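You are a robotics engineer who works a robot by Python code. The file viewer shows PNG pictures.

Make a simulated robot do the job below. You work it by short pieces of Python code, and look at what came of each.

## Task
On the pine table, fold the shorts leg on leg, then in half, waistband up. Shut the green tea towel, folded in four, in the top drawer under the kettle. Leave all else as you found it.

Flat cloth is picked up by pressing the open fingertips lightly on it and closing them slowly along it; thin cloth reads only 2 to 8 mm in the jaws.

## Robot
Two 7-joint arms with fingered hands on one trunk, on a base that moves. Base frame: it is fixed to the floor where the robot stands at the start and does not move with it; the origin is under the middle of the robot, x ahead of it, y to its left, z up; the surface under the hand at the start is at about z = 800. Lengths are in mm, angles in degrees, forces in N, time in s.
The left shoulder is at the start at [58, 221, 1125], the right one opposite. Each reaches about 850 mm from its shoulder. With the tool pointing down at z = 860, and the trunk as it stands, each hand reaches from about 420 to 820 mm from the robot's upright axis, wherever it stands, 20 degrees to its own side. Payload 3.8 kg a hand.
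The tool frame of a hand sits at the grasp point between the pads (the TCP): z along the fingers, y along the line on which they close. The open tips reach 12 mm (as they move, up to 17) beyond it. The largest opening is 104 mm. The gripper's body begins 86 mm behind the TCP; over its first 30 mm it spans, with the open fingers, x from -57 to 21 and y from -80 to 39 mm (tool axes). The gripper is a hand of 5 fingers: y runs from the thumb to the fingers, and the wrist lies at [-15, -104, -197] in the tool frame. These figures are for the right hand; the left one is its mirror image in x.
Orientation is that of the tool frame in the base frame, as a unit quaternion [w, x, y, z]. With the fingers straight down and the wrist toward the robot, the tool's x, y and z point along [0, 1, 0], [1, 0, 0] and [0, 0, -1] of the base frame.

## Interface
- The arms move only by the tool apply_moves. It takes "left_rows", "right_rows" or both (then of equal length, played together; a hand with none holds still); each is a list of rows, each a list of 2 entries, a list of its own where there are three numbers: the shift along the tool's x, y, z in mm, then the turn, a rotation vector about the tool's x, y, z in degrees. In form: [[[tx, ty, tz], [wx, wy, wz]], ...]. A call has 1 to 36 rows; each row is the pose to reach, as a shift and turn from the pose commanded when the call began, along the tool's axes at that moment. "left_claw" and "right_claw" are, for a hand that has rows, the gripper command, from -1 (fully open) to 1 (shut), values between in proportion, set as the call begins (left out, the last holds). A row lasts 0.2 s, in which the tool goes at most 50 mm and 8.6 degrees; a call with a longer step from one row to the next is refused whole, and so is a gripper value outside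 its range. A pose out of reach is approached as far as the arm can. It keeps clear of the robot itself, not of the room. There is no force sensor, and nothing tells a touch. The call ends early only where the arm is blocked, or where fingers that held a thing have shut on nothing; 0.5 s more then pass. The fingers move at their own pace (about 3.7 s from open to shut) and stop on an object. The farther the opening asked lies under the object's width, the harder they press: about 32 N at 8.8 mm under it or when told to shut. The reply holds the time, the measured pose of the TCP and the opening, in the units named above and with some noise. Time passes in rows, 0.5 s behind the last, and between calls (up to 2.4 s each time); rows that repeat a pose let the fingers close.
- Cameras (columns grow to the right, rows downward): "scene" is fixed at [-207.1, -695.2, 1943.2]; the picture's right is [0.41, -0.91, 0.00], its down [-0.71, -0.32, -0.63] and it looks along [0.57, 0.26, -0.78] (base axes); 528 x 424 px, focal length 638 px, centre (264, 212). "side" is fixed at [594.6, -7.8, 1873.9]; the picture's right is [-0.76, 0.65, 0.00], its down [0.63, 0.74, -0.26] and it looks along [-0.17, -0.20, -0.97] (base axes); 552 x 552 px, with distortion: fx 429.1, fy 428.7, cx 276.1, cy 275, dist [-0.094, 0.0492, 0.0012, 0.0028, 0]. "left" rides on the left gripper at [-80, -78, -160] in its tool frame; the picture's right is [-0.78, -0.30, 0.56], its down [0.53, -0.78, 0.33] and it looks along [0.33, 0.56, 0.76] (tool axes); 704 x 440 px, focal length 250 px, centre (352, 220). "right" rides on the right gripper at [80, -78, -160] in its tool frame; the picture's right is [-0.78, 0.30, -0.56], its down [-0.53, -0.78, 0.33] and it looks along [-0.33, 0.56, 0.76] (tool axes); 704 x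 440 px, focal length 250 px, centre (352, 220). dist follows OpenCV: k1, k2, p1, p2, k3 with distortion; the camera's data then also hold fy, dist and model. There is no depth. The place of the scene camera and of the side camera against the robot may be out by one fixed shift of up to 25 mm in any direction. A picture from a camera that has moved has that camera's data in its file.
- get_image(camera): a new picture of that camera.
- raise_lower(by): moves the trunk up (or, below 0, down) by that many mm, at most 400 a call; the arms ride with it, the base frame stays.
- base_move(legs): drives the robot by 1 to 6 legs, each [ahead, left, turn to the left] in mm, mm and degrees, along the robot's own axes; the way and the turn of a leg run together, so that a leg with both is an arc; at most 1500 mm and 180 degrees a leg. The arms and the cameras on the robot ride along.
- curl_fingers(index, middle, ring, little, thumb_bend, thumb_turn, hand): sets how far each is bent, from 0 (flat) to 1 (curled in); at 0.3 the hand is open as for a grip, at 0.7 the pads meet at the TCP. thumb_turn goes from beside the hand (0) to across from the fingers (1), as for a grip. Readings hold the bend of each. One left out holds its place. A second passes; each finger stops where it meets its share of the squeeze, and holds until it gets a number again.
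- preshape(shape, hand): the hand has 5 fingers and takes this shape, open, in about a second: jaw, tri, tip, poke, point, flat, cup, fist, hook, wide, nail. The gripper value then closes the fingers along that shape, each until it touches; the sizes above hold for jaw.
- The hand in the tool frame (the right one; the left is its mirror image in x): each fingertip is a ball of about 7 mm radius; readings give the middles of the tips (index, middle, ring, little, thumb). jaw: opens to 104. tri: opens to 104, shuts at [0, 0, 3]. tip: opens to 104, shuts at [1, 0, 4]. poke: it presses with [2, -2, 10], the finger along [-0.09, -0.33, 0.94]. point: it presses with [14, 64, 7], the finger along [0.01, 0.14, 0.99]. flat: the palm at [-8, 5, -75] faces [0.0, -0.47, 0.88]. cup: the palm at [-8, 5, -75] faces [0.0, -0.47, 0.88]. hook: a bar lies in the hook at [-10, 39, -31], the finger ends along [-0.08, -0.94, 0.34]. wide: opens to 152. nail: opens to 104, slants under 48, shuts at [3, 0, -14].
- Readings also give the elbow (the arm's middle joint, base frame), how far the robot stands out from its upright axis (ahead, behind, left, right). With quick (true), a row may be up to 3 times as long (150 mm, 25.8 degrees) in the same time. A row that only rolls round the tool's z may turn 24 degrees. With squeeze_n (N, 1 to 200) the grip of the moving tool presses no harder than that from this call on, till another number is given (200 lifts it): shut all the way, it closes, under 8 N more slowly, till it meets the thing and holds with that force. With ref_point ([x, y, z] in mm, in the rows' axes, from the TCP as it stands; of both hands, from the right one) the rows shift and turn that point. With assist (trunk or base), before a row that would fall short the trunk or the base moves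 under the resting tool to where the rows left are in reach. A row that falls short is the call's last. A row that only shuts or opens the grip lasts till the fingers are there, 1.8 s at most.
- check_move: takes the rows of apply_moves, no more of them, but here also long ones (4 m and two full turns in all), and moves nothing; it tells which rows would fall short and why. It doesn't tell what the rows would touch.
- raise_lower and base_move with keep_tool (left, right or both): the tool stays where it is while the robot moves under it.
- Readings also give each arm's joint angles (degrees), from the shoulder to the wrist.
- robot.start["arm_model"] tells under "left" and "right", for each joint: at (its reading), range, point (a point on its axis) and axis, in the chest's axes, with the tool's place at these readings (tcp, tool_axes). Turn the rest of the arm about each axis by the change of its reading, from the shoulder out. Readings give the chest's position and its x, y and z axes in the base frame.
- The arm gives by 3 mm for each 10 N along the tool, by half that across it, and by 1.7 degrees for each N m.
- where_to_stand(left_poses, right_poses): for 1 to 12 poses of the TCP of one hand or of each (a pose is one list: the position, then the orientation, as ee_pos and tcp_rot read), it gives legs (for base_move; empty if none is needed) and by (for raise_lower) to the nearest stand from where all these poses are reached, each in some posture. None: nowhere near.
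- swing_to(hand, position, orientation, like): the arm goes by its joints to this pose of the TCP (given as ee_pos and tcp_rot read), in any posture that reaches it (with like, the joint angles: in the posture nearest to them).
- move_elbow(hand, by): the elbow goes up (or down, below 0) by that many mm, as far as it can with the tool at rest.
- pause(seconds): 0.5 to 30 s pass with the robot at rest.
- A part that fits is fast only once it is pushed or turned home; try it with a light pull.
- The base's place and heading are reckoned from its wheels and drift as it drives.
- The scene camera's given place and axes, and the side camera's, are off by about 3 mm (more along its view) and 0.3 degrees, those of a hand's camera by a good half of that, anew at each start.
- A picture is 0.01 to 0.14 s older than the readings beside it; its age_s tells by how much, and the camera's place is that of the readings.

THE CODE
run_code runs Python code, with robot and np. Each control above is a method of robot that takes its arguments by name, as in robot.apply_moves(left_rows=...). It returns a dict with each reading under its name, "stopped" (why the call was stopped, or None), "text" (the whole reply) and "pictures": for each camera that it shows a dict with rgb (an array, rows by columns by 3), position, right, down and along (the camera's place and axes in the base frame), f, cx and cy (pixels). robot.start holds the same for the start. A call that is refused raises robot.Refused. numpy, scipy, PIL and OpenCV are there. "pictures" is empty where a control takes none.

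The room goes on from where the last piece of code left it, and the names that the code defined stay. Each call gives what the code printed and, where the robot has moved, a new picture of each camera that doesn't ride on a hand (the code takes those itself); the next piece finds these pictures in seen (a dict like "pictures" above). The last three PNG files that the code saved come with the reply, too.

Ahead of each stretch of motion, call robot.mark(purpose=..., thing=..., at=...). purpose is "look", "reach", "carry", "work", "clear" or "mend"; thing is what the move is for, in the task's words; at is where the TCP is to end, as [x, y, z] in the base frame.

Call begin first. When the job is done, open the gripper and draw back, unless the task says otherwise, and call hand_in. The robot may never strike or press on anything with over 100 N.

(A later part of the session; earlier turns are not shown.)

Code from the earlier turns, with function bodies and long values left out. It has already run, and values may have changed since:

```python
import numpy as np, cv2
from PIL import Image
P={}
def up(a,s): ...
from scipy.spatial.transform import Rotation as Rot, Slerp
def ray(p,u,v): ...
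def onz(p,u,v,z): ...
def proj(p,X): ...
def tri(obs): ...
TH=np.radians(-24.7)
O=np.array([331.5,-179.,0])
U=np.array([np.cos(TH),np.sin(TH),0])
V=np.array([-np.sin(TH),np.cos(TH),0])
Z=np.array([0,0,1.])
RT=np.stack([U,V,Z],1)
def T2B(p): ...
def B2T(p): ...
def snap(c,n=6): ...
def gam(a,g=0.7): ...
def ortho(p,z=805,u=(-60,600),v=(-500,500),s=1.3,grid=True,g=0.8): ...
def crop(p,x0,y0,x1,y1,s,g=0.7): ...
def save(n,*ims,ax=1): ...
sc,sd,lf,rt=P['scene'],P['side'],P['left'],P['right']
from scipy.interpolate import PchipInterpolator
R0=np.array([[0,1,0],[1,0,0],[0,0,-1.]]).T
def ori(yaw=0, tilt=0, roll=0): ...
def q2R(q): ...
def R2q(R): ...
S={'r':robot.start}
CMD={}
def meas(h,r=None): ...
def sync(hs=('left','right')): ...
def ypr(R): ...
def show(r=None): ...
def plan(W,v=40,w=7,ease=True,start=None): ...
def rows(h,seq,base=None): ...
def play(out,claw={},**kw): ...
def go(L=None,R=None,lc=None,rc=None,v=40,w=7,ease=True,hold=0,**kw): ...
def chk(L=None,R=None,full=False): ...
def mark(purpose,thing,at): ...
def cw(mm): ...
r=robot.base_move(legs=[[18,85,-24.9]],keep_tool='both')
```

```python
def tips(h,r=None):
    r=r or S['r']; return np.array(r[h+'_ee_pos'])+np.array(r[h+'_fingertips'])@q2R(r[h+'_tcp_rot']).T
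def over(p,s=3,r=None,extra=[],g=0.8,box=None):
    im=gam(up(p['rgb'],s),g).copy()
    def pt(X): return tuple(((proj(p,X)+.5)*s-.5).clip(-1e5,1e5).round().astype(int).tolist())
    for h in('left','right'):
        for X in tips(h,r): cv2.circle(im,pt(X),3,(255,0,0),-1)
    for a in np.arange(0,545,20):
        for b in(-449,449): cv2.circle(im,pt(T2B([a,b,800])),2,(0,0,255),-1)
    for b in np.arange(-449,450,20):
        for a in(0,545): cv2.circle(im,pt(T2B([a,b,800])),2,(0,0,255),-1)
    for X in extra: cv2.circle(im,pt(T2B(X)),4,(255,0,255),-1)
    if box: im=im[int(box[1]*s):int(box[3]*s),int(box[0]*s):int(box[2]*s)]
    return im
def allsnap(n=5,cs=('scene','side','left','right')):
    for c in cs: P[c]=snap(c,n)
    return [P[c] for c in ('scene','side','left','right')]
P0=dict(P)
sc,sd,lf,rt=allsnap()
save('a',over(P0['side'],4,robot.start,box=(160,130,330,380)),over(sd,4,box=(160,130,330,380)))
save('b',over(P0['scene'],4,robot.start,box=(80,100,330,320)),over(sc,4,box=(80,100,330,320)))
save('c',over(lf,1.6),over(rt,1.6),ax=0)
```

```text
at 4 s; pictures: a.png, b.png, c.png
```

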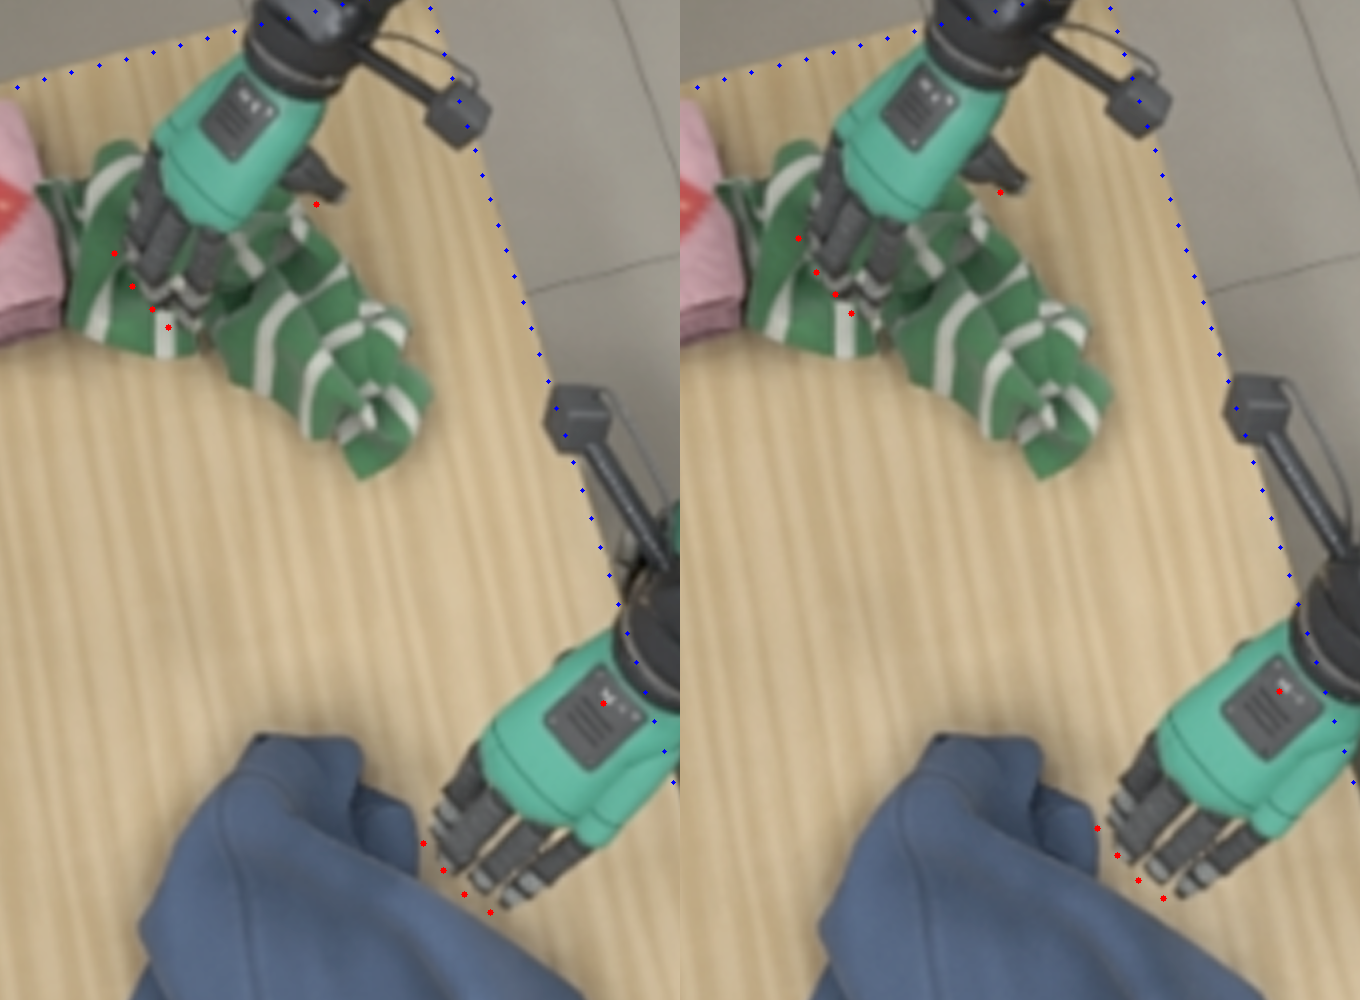

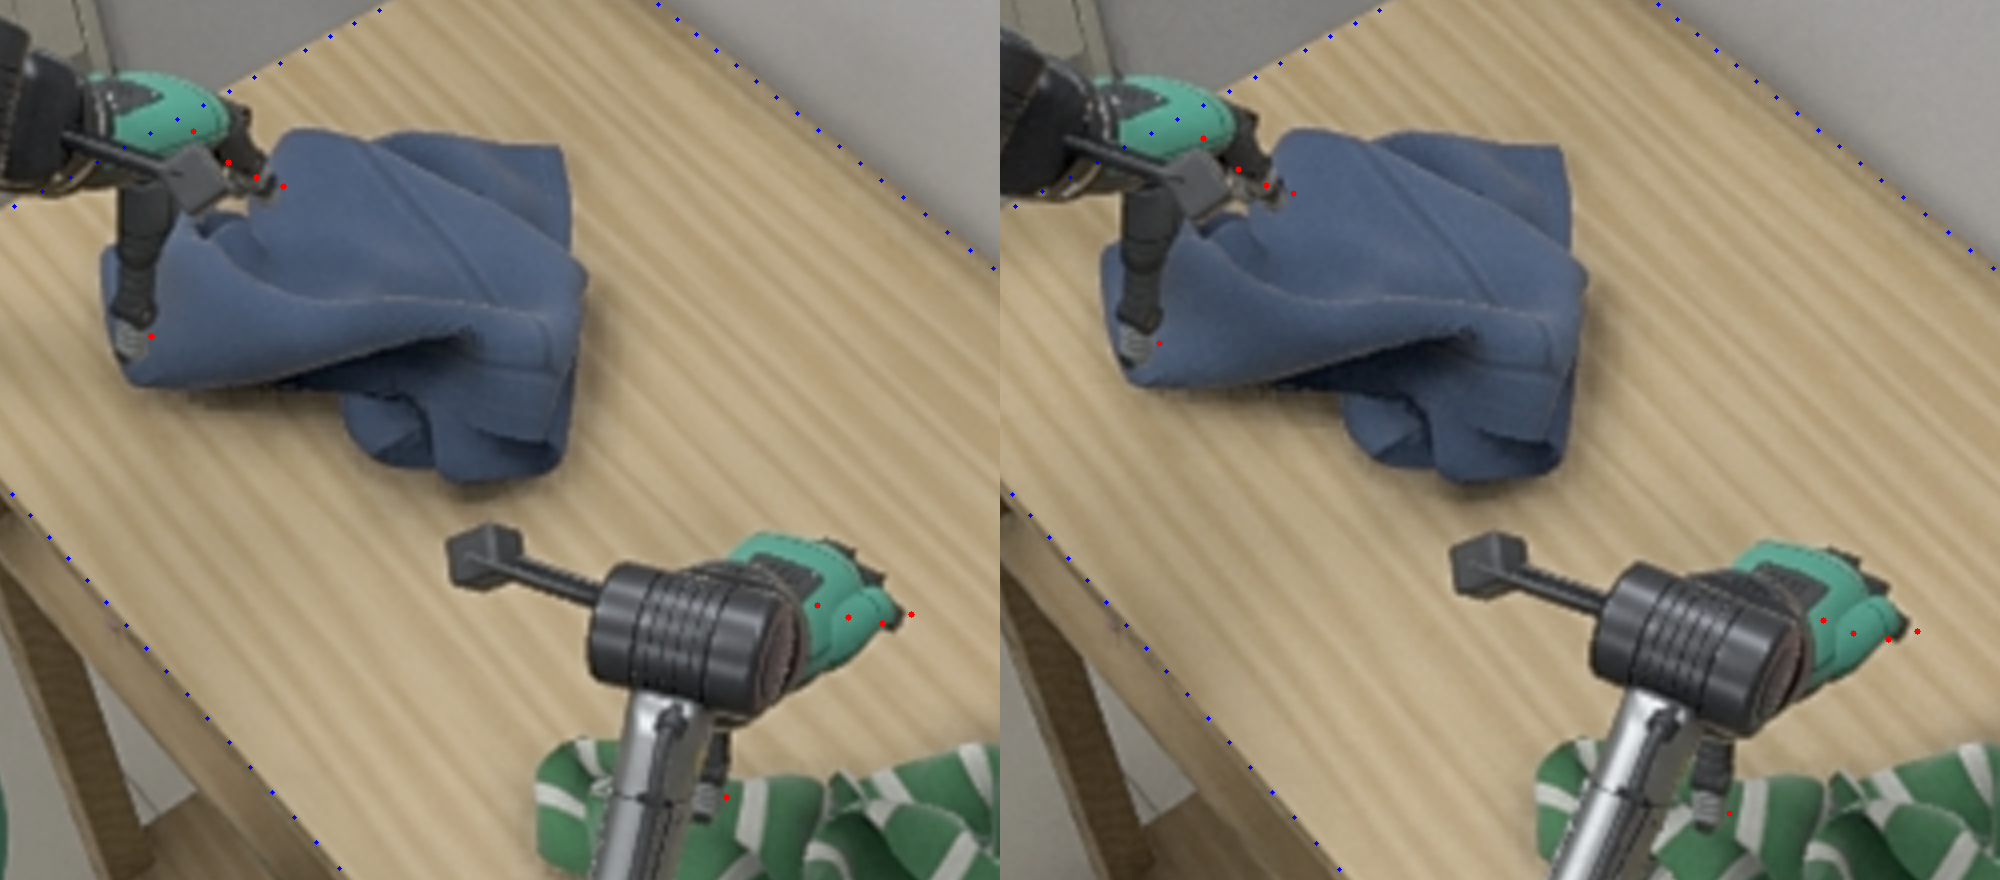

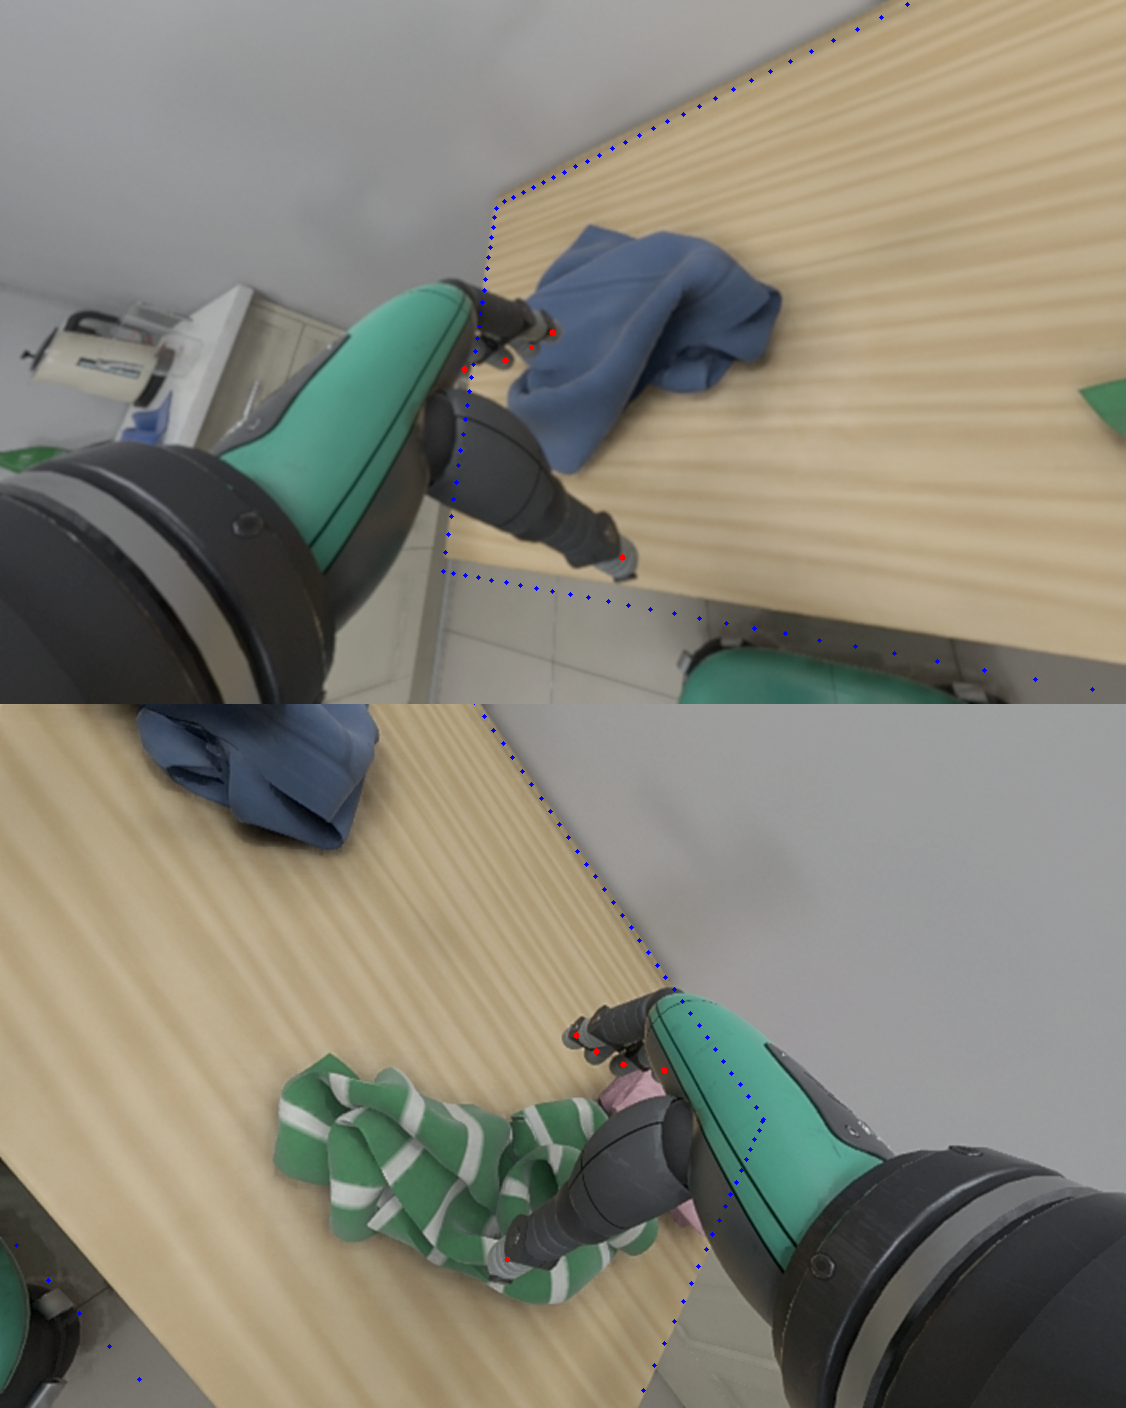

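```python
def edgepts(p,a,b,n=25,rad=12):
    # find wood edge near the projected table-frame segment a-b
    lab=cv2.cvtColor(p['rgb'],cv2.COLOR_RGB2LAB).astype(np.float32)[...,2]
    out=[]
    A,B=np.array(a,float),np.array(b,float)
    for t in np.linspace(0.03,0.97,n):
        q=proj(p,T2B(A+(B-A)*t)); q2=proj(p,T2B(A+(B-A)*(t+.01)))
        d=(q2-q); 
        if np.linalg.norm(d)==0: continue
        d/=np.linalg.norm(d); nn=np.array([-d[1],d[0]])
        c=proj(p,T2B(A+(B-A)*t+0.02*(np.array([270,0,800])-A-(B-A)*t)))
        if (c-q)@nn<0: nn=-nn
        s=np.arange(-rad,rad+.01,.25); pts=(q+s[:,None]*nn).astype(np.float32)
        H,W=lab.shape
        if pts.min()<1 or pts[:,0].max()>W-2 or pts[:,1].max()>H-2: continue
        f=cv2.remap(lab,pts[None,:,0],pts[None,:,1],cv2.INTER_LINEAR)[0]
        lo,hi=f[:6].mean(),f[-6:].mean()
        if hi-lo<12 or hi<146: continue
        i=np.argmax(f>(lo+hi)/2); out.append(pts[i])
    return out
E={'near':([10,-440,800],[10,440,800]),'far':([555,-440,800],[555,440,800]),'left':([20,448,800],[540,448,800]),'right':([20,-448,800],[540,-448,800])}
for nm,p,rad in(('lf',lf,9),('rt',rt,9),('sd',sd,8),('sc',sc,8)):
    for e,(a,b) in E.items():
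        if e=='near' and nm=='sc': continue
        pts=edgepts(p,a,b,rad=rad)
        if len(pts)>1:
            X=np.array([B2T(onz(p,*q,800)) for q in pts]); k=0 if e in('near','far') else 1
            print(nm,e,len(pts),[(int(x[1-k]),round(x[k],1)) for x in X[::max(1,len(X)//4)]])
```

```text
lf near 11 [(-35, np.float64(13.5)), (33, np.float64(13.6)), (102, np.float64(13.6)), (171, np.float64(14.1)), (344, np.float64(14.0)), (413, np.float64(14.8))]
lf far 14 [(-34, np.float64(561.5)), (69, np.float64(560.9)), (174, np.float64(561.5)), (278, np.float64(563.1)), (381, np.float64(560.9))]
lf left 12 [(35, np.float64(450.8)), (260, np.float64(452.1)), (424, np.float64(452.6)), (486, np.float64(452.7))]
rt near 4 [(-206, np.float64(11.6)), (-172, np.float64(11.9)), (-137, np.float64(12.5)), (-102, np.float64(12.9))]
rt far 12 [(-206, np.float64(547.3)), (-103, np.float64(548.4)), (-1, np.float64(549.4)), (101, np.float64(550.4))]
rt right 6 [(179, np.float64(-450.7)), (199, np.float64(-450.8)), (220, np.float64(-450.9)), (240, np.float64(-451.5)), (261, np.float64(-451.6)), (282, np.float64(-452.2))]
sd near 21 [(-414, np.float64(-2.3)), (-207, np.float64(-2.4)), (-34, np.float64(-1.9)), (241, np.float64(-3.1)), (413, np.float64(-0.9))]
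sd far 25 [(-412, np.float64(545.1)), (-205, np.float64(544.9)), (0, np.float64(546.0)), (207, np.float64(546.5)), (414, np.float64(546.8))]
sd left 25 [(35, np.float64(447.0)), (157, np.float64(447.0)), (280, np.float64(447.5)), (402, np.float64(447.0)), (524, np.float64(446.4))]
sd right 8 [(178, np.float64(-455.5)), (218, np.float64(-455.5)), (259, np.float64(-454.6)), (504, np.float64(-455.4))]
sc far 25 [(-414, np.float64(547.2)), (-208, np.float64(546.6)), (-2, np.float64(546.8)), (203, np.float64(547.0)), (409, np.float64(546.6))]
sc left 19 [(36, np.float64(451.4)), (118, np.float64(454.1)), (321, np.float64(452.6)), (403, np.float64(452.7)), (484, np.float64(451.8))]
sc right 4 [(462, np.float64(-452.5)), (482, np.float64(-452.5)), (503, np.float64(-452.0)), (523, np.float64(-451.5))]
at 4 s; pictures: none, as the robot has not moved
```

```python
SH={'side':RT@np.array([13.5,3,0]),'scene':RT@np.array([12.,0,0])}
_snap=snap
def snap(c,n=6):
    p=_snap(c,n)
    if c in SH: p['position']=np.array(p['position'])+SH[c]
    return p
def over(p,s=3,r=None,extra=[],g=0.8,box=None):
    im=gam(up(p['rgb'],s),g).copy()
    def pt(X): return tuple(((proj(p,X)+.5)*s-.5).clip(-1e5,1e5).round().astype(int).tolist())
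    for h in('left','right'):
        for X in tips(h,r): cv2.circle(im,pt(X),3,(255,0,0),-1)
    for X in extra: cv2.circle(im,pt(T2B(X)),4,(255,0,255),-1)
    if box: im=im[int(box[1]*s):int(box[3]*s),int(box[0]*s):int(box[2]*s)]
    return im
def tt(*obs):
    X,e=tri(obs); return B2T(X).round(1),e
def tz(p,u,v,z=803): return B2T(onz(p,u,v,z)).round(1)
Lw=[([90,380,980],(-15,0,0))]; Rw=[([190,-20,930],(35,0,0))]
chk(Lw,Rw)
mark('reach','shorts',[190,-20,930])
go(Lw,Rw,rc=cw(75)); show()
sc,sd,lf,rt=allsnap(8)
save('a',crop(rt,100,60,450,330,4,0.55)); save('b',crop(lf,330,60,704,400,3.5,0.55)); save('o',ortho(sd,820))
```

```text
left 7 every row is in reach
left fingertips at the last pose, as now bent (base frame): [[613.0, 87.0, 977.0], [625.0, 100.0, 976.0], [636.0, 112.0, 980.0], [644.0, 125.0, 999.0], [527.0, 167.0, 978.0]]
right 6 every row is in reach
right fingertips at the last pose, as now bent (base frame): [[552.0, -260.0, 927.0], [556.0, -277.0, 926.0], [559.0, -293.0, 930.0], [560.0, -309.0, 949.0], [438.0, -287.0, 928.0]]
t 6.5 stopped None base [37.9, 77.7, -25.9] chest [51.5, 69.4, 1131.2]
  left [ 90.8 380.1 980.3] [-15.    0.2  -0.1] cmd [ 90. 380. 980.] w 103.7 J [93.2, 87.0, -73.7, 128.0, 78.2, -65.1, 30.1] elb [-267.  619. 1128.]
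  right [190.1 -19.9 930. ] [34.9 -0.1  0.1] cmd [190. -20. 930.] w 75.1 J [58.6, 35.3, -36.4, 102.3, 55.3, -82.6, 6.5] elb [-121. -271.  980.]
at 7 s; pictures: scene, side, a.png, b.png, o.png
```

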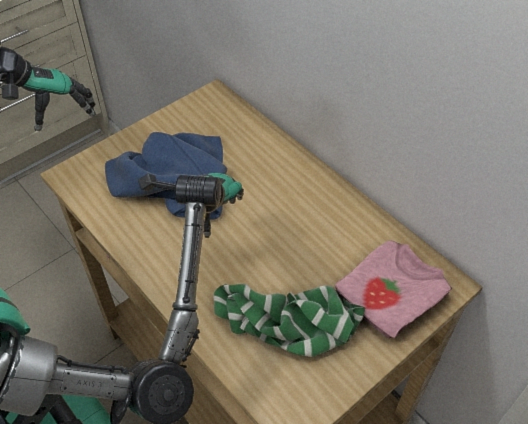

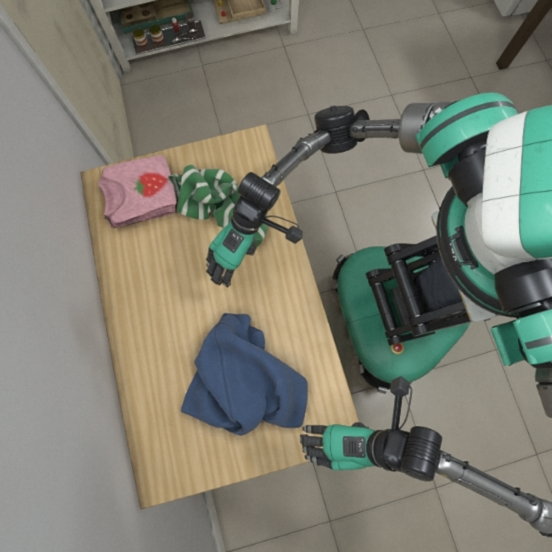

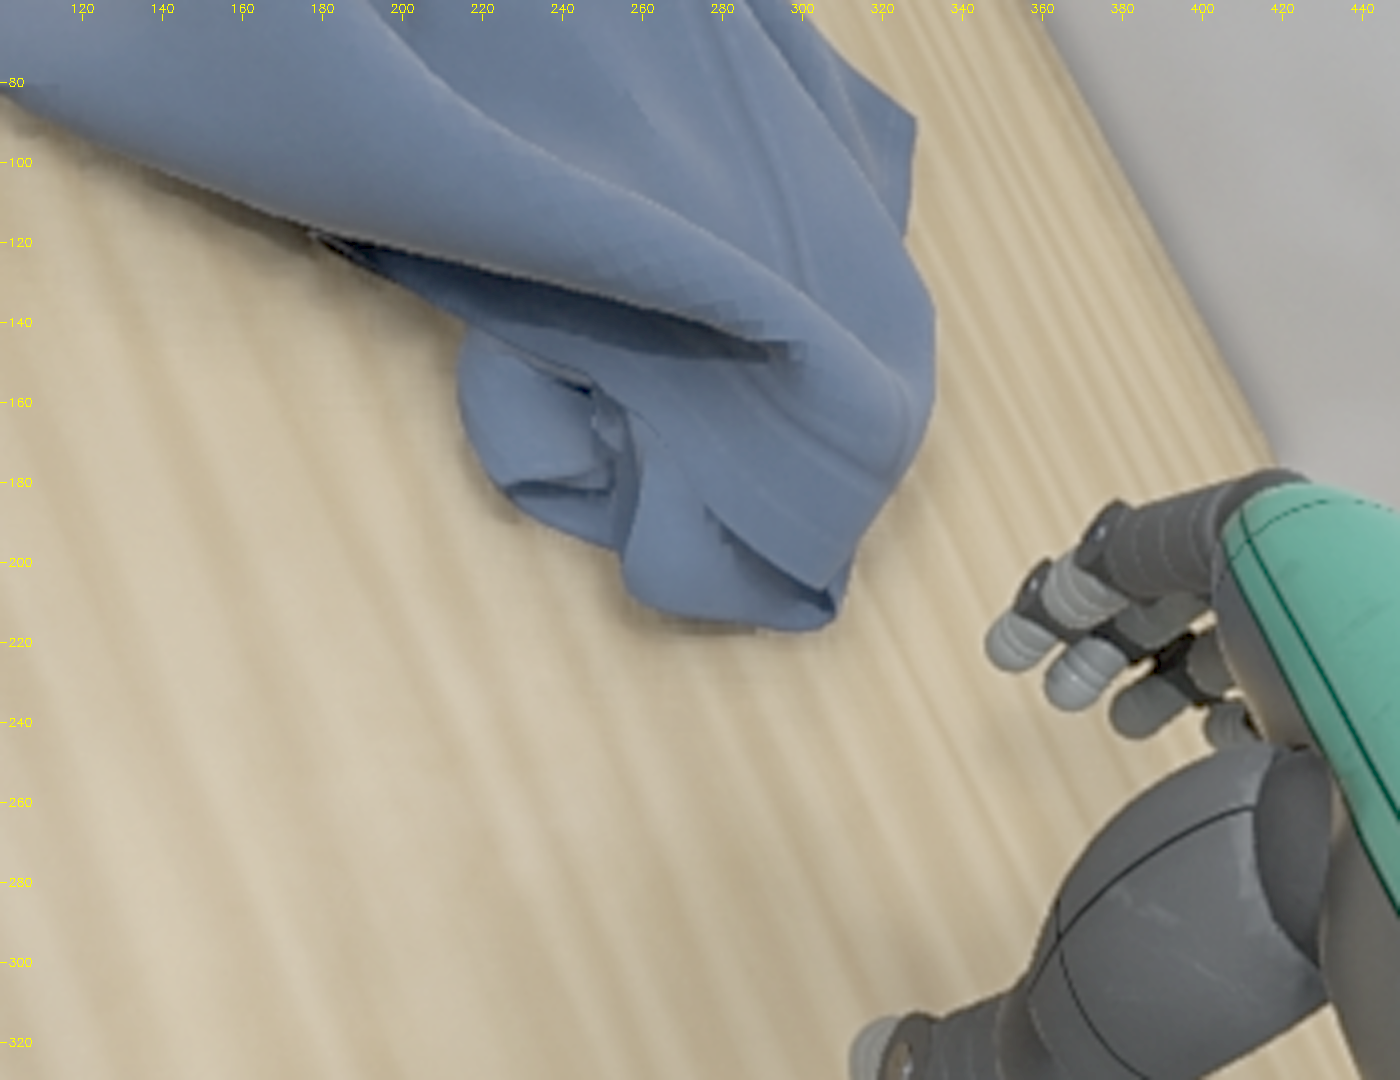

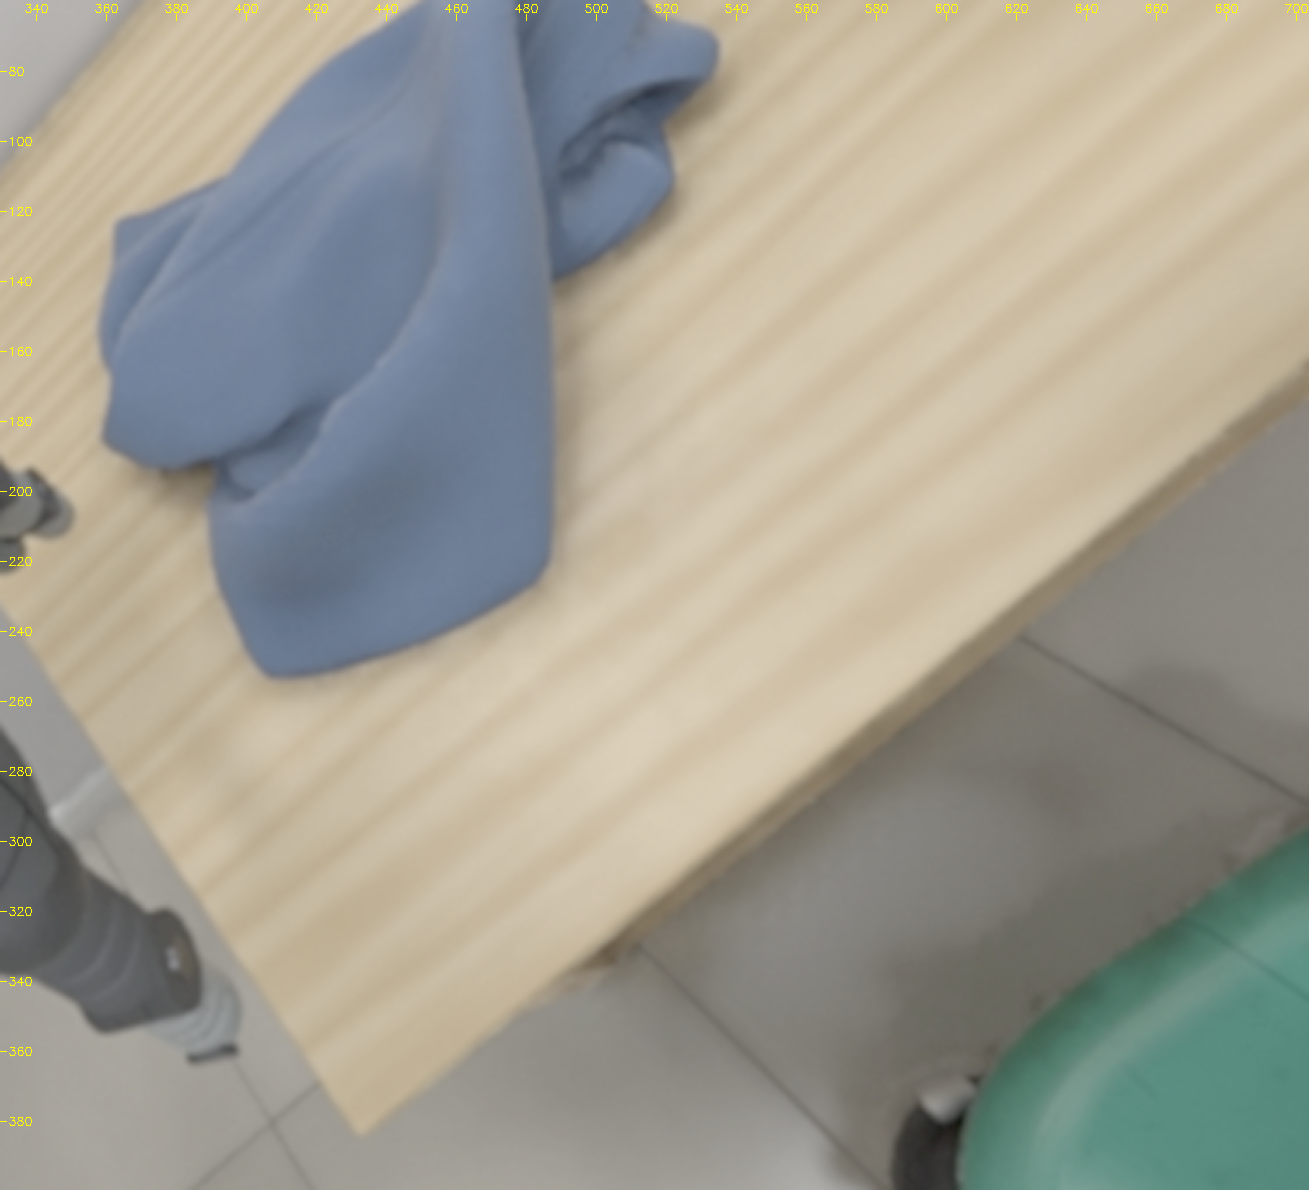

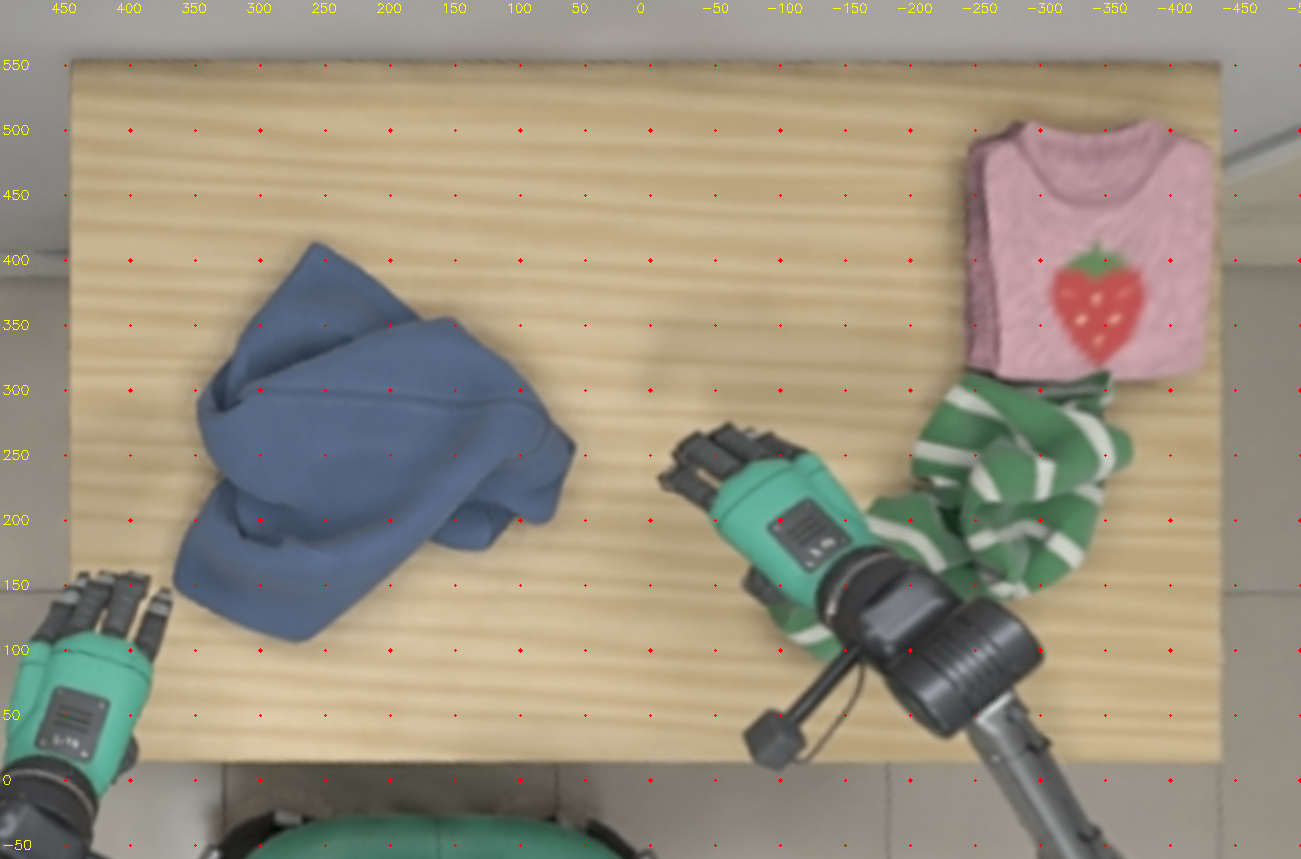

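```python
def crop(p,x0,y0,x1,y1,s,g=0.7,enh=False,st=20):
    a=cv2.resize(p['rgb'][y0:y1,x0:x1],None,fx=s,fy=s,interpolation=cv2.INTER_CUBIC)
    im=gam(a,g).copy()
    if enh:
        f=im.astype(float); b=cv2.GaussianBlur(f,(0,0),4*s); im=(f+1.8*(f-b)).clip(0,255).astype(np.uint8)
    for x in range((x0//st+1)*st,x1,st):
        cv2.putText(im,str(x),(int((x-x0+.5)*s)-12,12),0,0.4,(255,255,0),1); cv2.line(im,(int((x-x0+.5)*s),14),(int((x-x0+.5)*s),20),(255,255,0))
    for y in range((y0//st+1)*st,y1,st):
        cv2.putText(im,str(y),(8,int((y-y0+.5)*s)+4),0,0.4,(255,255,0),1); cv2.line(im,(0,int((y-y0+.5)*s)),(6,int((y-y0+.5)*s)),(255,255,0))
    return im
rt=snap('right',30); lf=snap('left',30)
save('a',crop(rt,170,105,340,225,8,0.55,True,10))
save('b',crop(lf,460,20,550,150,7,0.55,True,10),crop(P0['right'],80,0,180,90,8,0.55,True,10))
save('c',crop(P0['left'],390,170,500,250,8,0.55,True,10),crop(P0['scene'],145,175,230,230,9,0.55,True,10))
print('top centre',tt((rt,305,207),(P0['right'],205,77),(P0['left'],487,182)))
print('flap tip',tt((rt,250,181),(P0['right'],137,47)))
print('flap fold',tt((rt,227,181),(P0['right'],105,43),(P0['left'],445,241)))
print('low layer bend',tt((rt,259,209),(P0['right'],152,77),(P0['left'],475,224)))
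print('near corner',tz(rt,178,118))
```

```text
top centre (array([255.2,  63.9, 815. ]), [5.0, 1.9, 4.3])
flap tip (array([204.4, 110.8, 814.7]), [0.9, 0.9])
flap fold (array([184.7, 129.3, 800.2]), [5.7, 1.7, 4.2])
low layer bend (array([206.1,  86.9, 795.7]), [6.2, 1.6, 4.9])
near corner [166.4 208.3 803. ]
at 7 s; pictures: a.png, b.png, c.png
```

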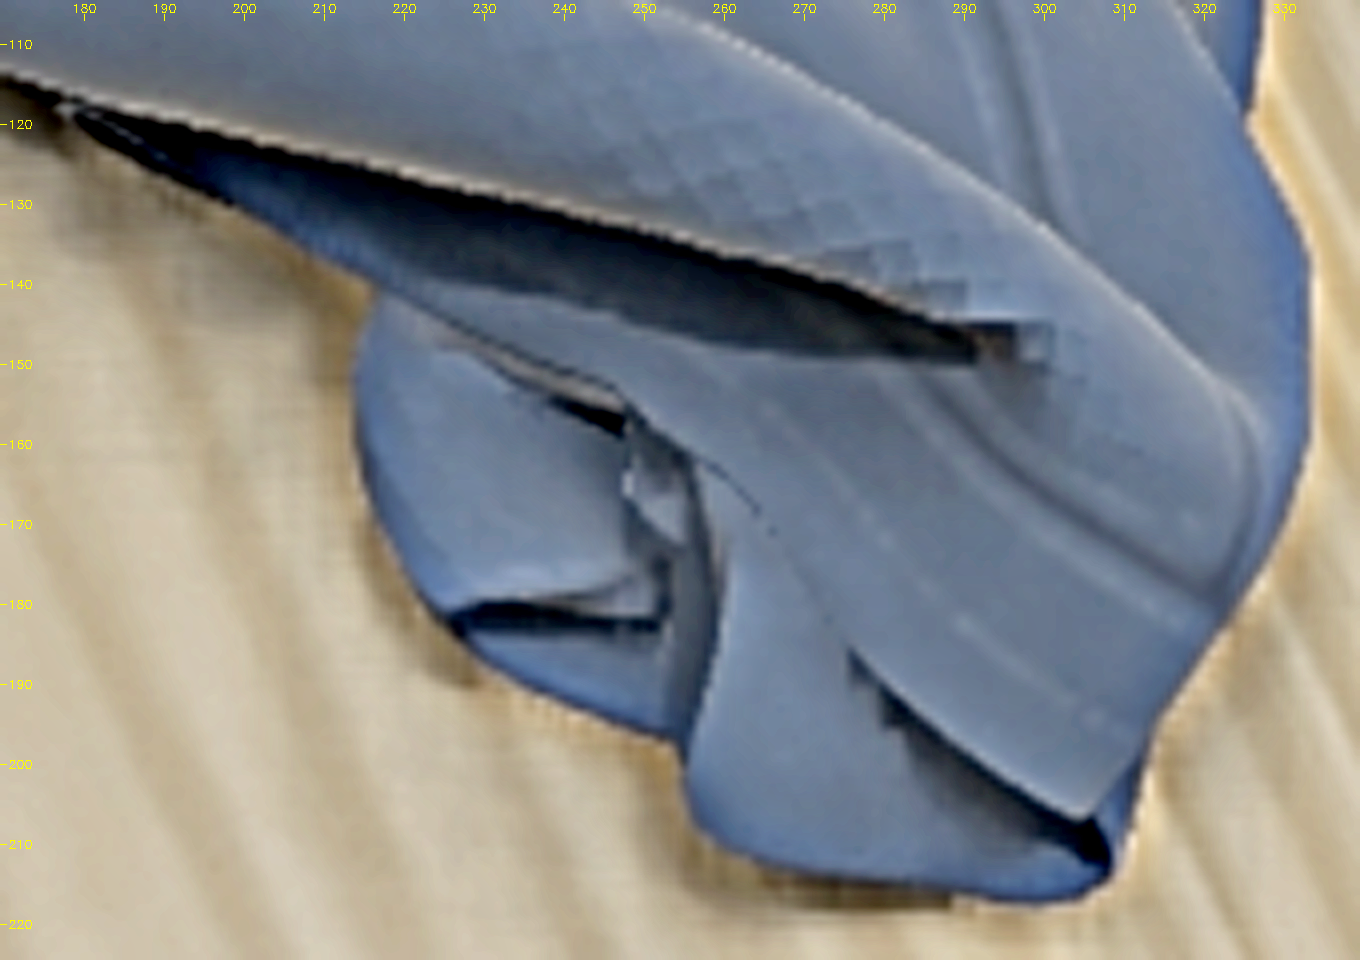

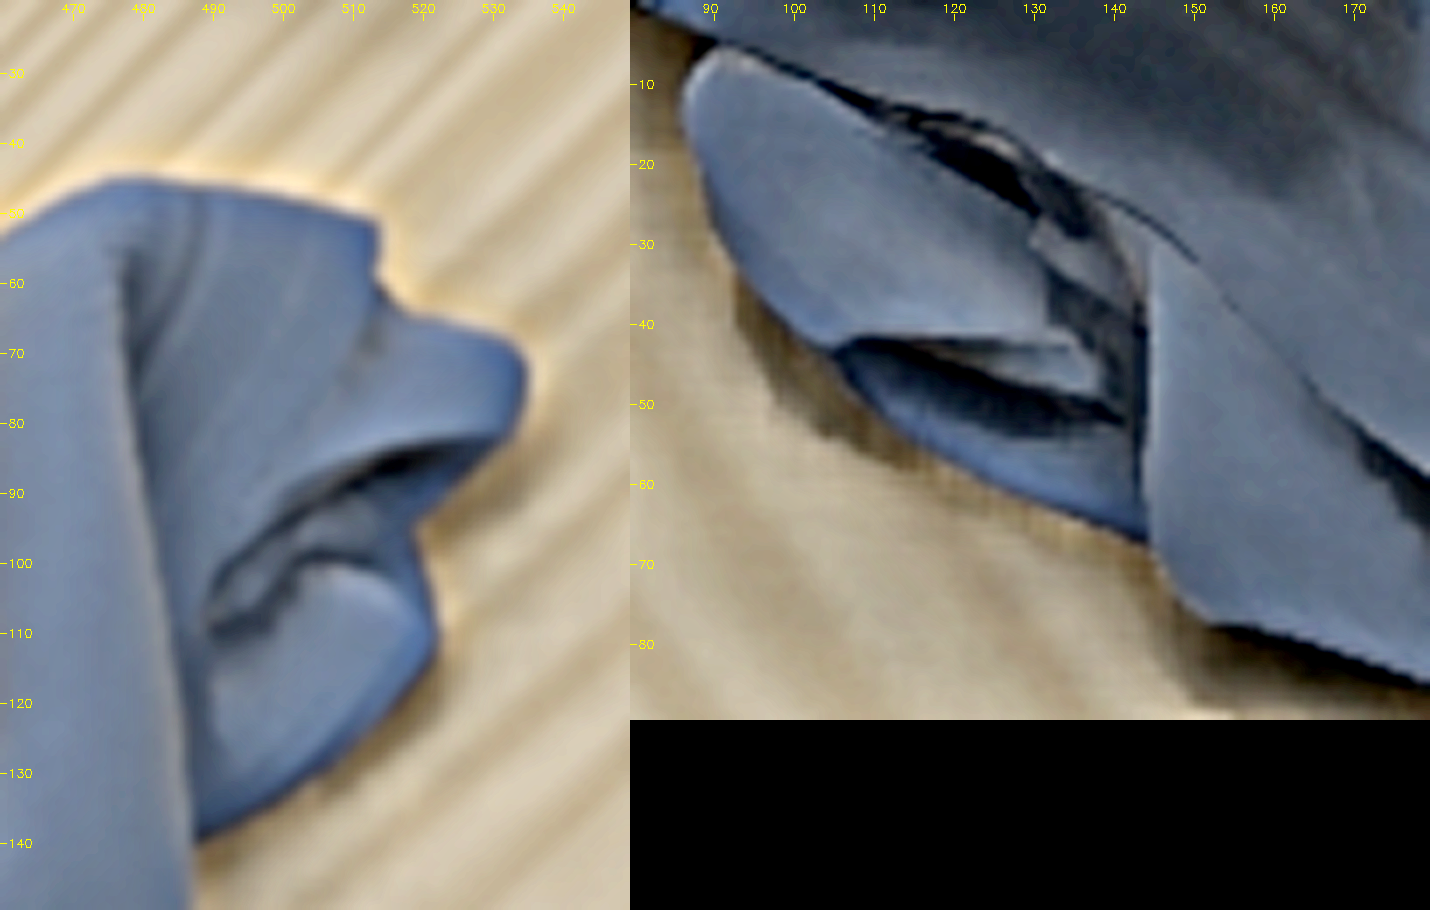

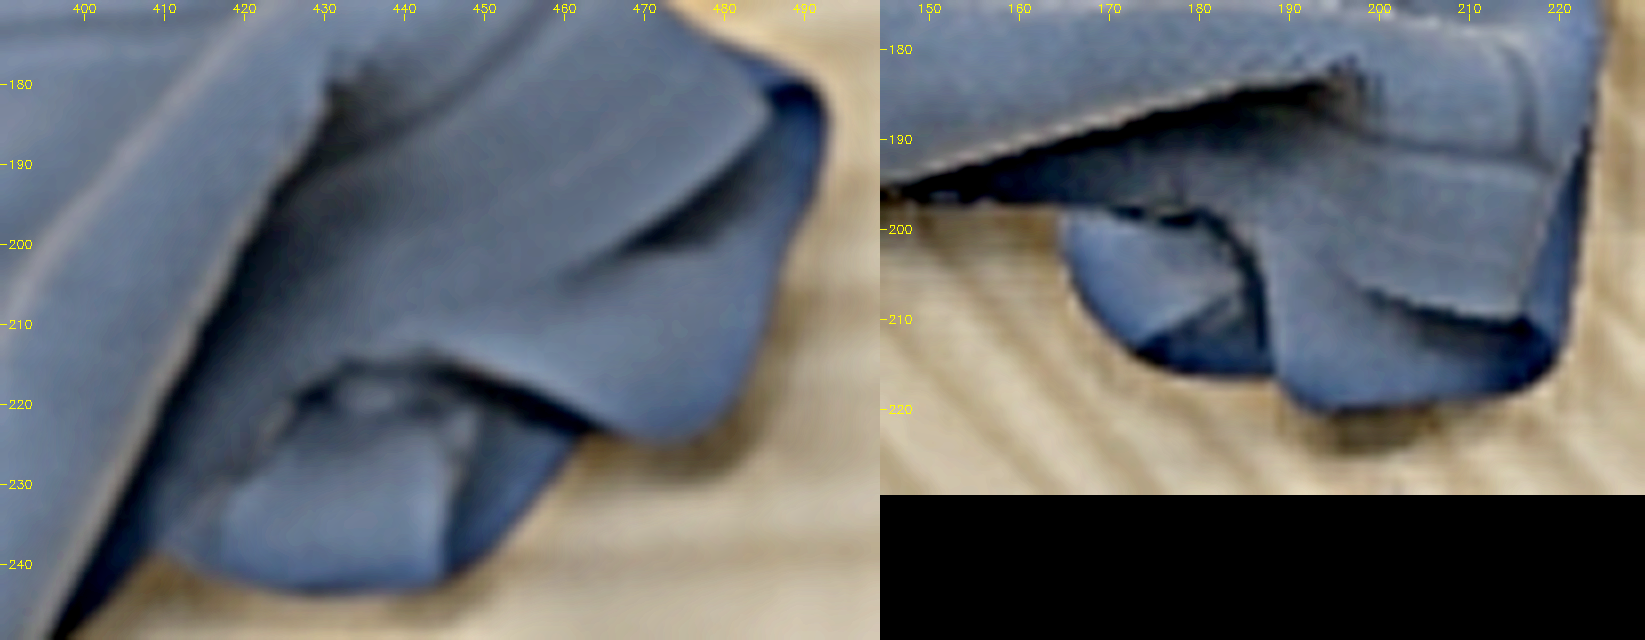

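```python
Rw=[([252,70,880],(12,0,0)),([257,76,821],(10,0,0))]
chk(None,Rw+[([250,130,1000],(15,10,0)),([240,120,1290],(25,45,0))])
mark('reach','shorts',[257,76,821])
go(None,Rw,v=[40,25]); show()
r1=snap('right',4)
go(None,[(None,)],rc=1,hold=4); show()
sc,sd,lf,rt=allsnap(4)
save('a',crop(r1,180,100,480,380,2.8,0.55),crop(rt,180,100,480,380,2.8,0.55))
```

```text
right 20 every row is in reach
right fingertips at the last pose, as now bent (base frame): [[634.0, -164.0, 1319.0], [635.0, -181.0, 1319.0], [632.0, -197.0, 1322.0], [623.0, -213.0, 1333.0], [571.0, -170.0, 1256.0]]
t 8.4 stopped None base [37.9, 77.7, -25.9] chest [51.6, 69.6, 1131.3]
  left [ 90.8 380.  980.3] [-14.9   0.2  -0.1] cmd [ 90. 380. 980.] w 103.7 J [93.2, 86.9, -73.7, 128.1, 78.1, -65.2, 30.3] elb [-266.  618. 1128.]
  right [257.3  76.1 820.8] [9.9 0.2 0. ] cmd [257.  76. 821.] w 75.1 J [59.6, 14.3, -49.9, 79.6, 24.6, -73.7, 34.6] elb [ -90. -167.  954.]
t 13.0 stopped None base [37.9, 77.7, -25.9] chest [51.6, 69.6, 1131.3]
  left [ 90.8 380.  980.3] [-14.9   0.2  -0.1] cmd [ 90. 380. 980.] w 103.7 J [93.2, 86.9, -73.7, 128.1, 78.1, -65.2, 30.3] elb [-266.  618. 1128.]
  right [257.3  76.2 821.1] [10.   0.2  0. ] cmd [257.  76. 821.] w 0.0 J [59.6, 14.3, -49.9, 79.7, 24.7, -73.7, 34.5] elb [ -90. -167.  955.]
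at 13 s; pictures: scene, side, a.png
```

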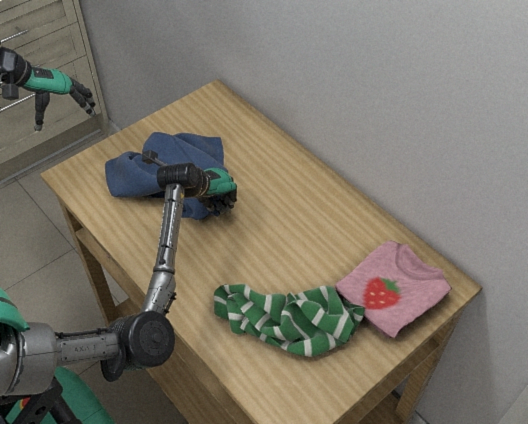

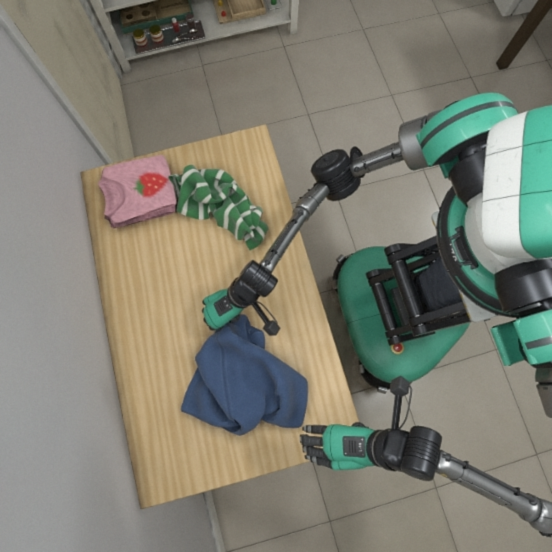

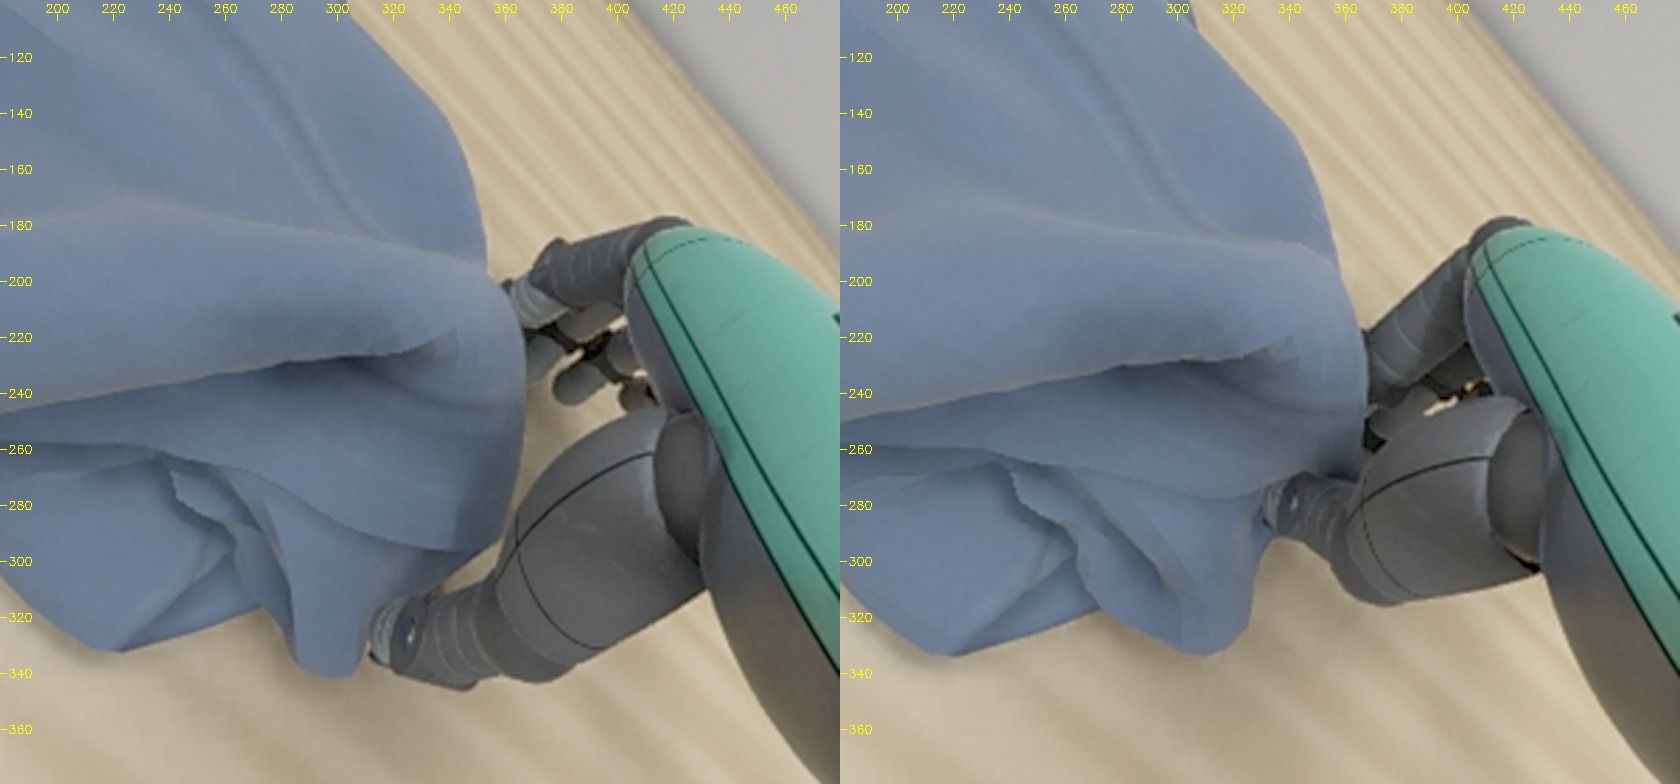

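```python
print(S['r']['right_fingertips'],S['r']['right_bend'])
mark('work','shorts',[250,110,930])
go(None,[([255,85,870],),([250,110,930],(14,6,0))],v=25); show()
print(S['r']['right_fingertips'],S['r']['right_bend'])
sc,sd,lf,rt=allsnap(4)
save('a',crop(rt,100,60,500,420,2.4,0.55),crop(lf,330,0,704,300,2,0.55))
```

```text
[[5.0, 4.2, 5.0], [-11.8, 4.1, 4.5], [-27.2, 0.2, 0.9], [-41.8, 2.8, -12.9], [-1.4, -10.2, 2.6]] [0.68, 0.7, 0.72, 0.72, 0.69, 1.0]
t 14.6 stopped None base [37.9, 77.7, -25.9] chest [51.4, 69.4, 1132.0]
  left [ 90.9 380.  980.2] [-14.9   0.1  -0. ] cmd [ 90. 380. 980.] w 103.7 J [93.1, 86.9, -73.8, 128.0, 78.0, -65.1, 30.3] elb [-266.  618. 1129.]
  right [250.6 110.4 930.4] [14.2  5.8  0.2] cmd [250. 110. 930.] w 0.0 J [66.8, 12.7, -48.1, 87.3, 27.2, -81.3, 34.0] elb [ -69. -160.  986.]
[[5.0, 4.2, 5.0], [-11.4, 3.9, 5.5], [-27.0, -0.7, 0.6], [-41.8, 2.8, -12.9], [-1.0, -8.7, 3.2]] [0.68, 0.7, 0.72, 0.72, 0.69, 1.0]
at 15 s; pictures: scene, side, a.png
```

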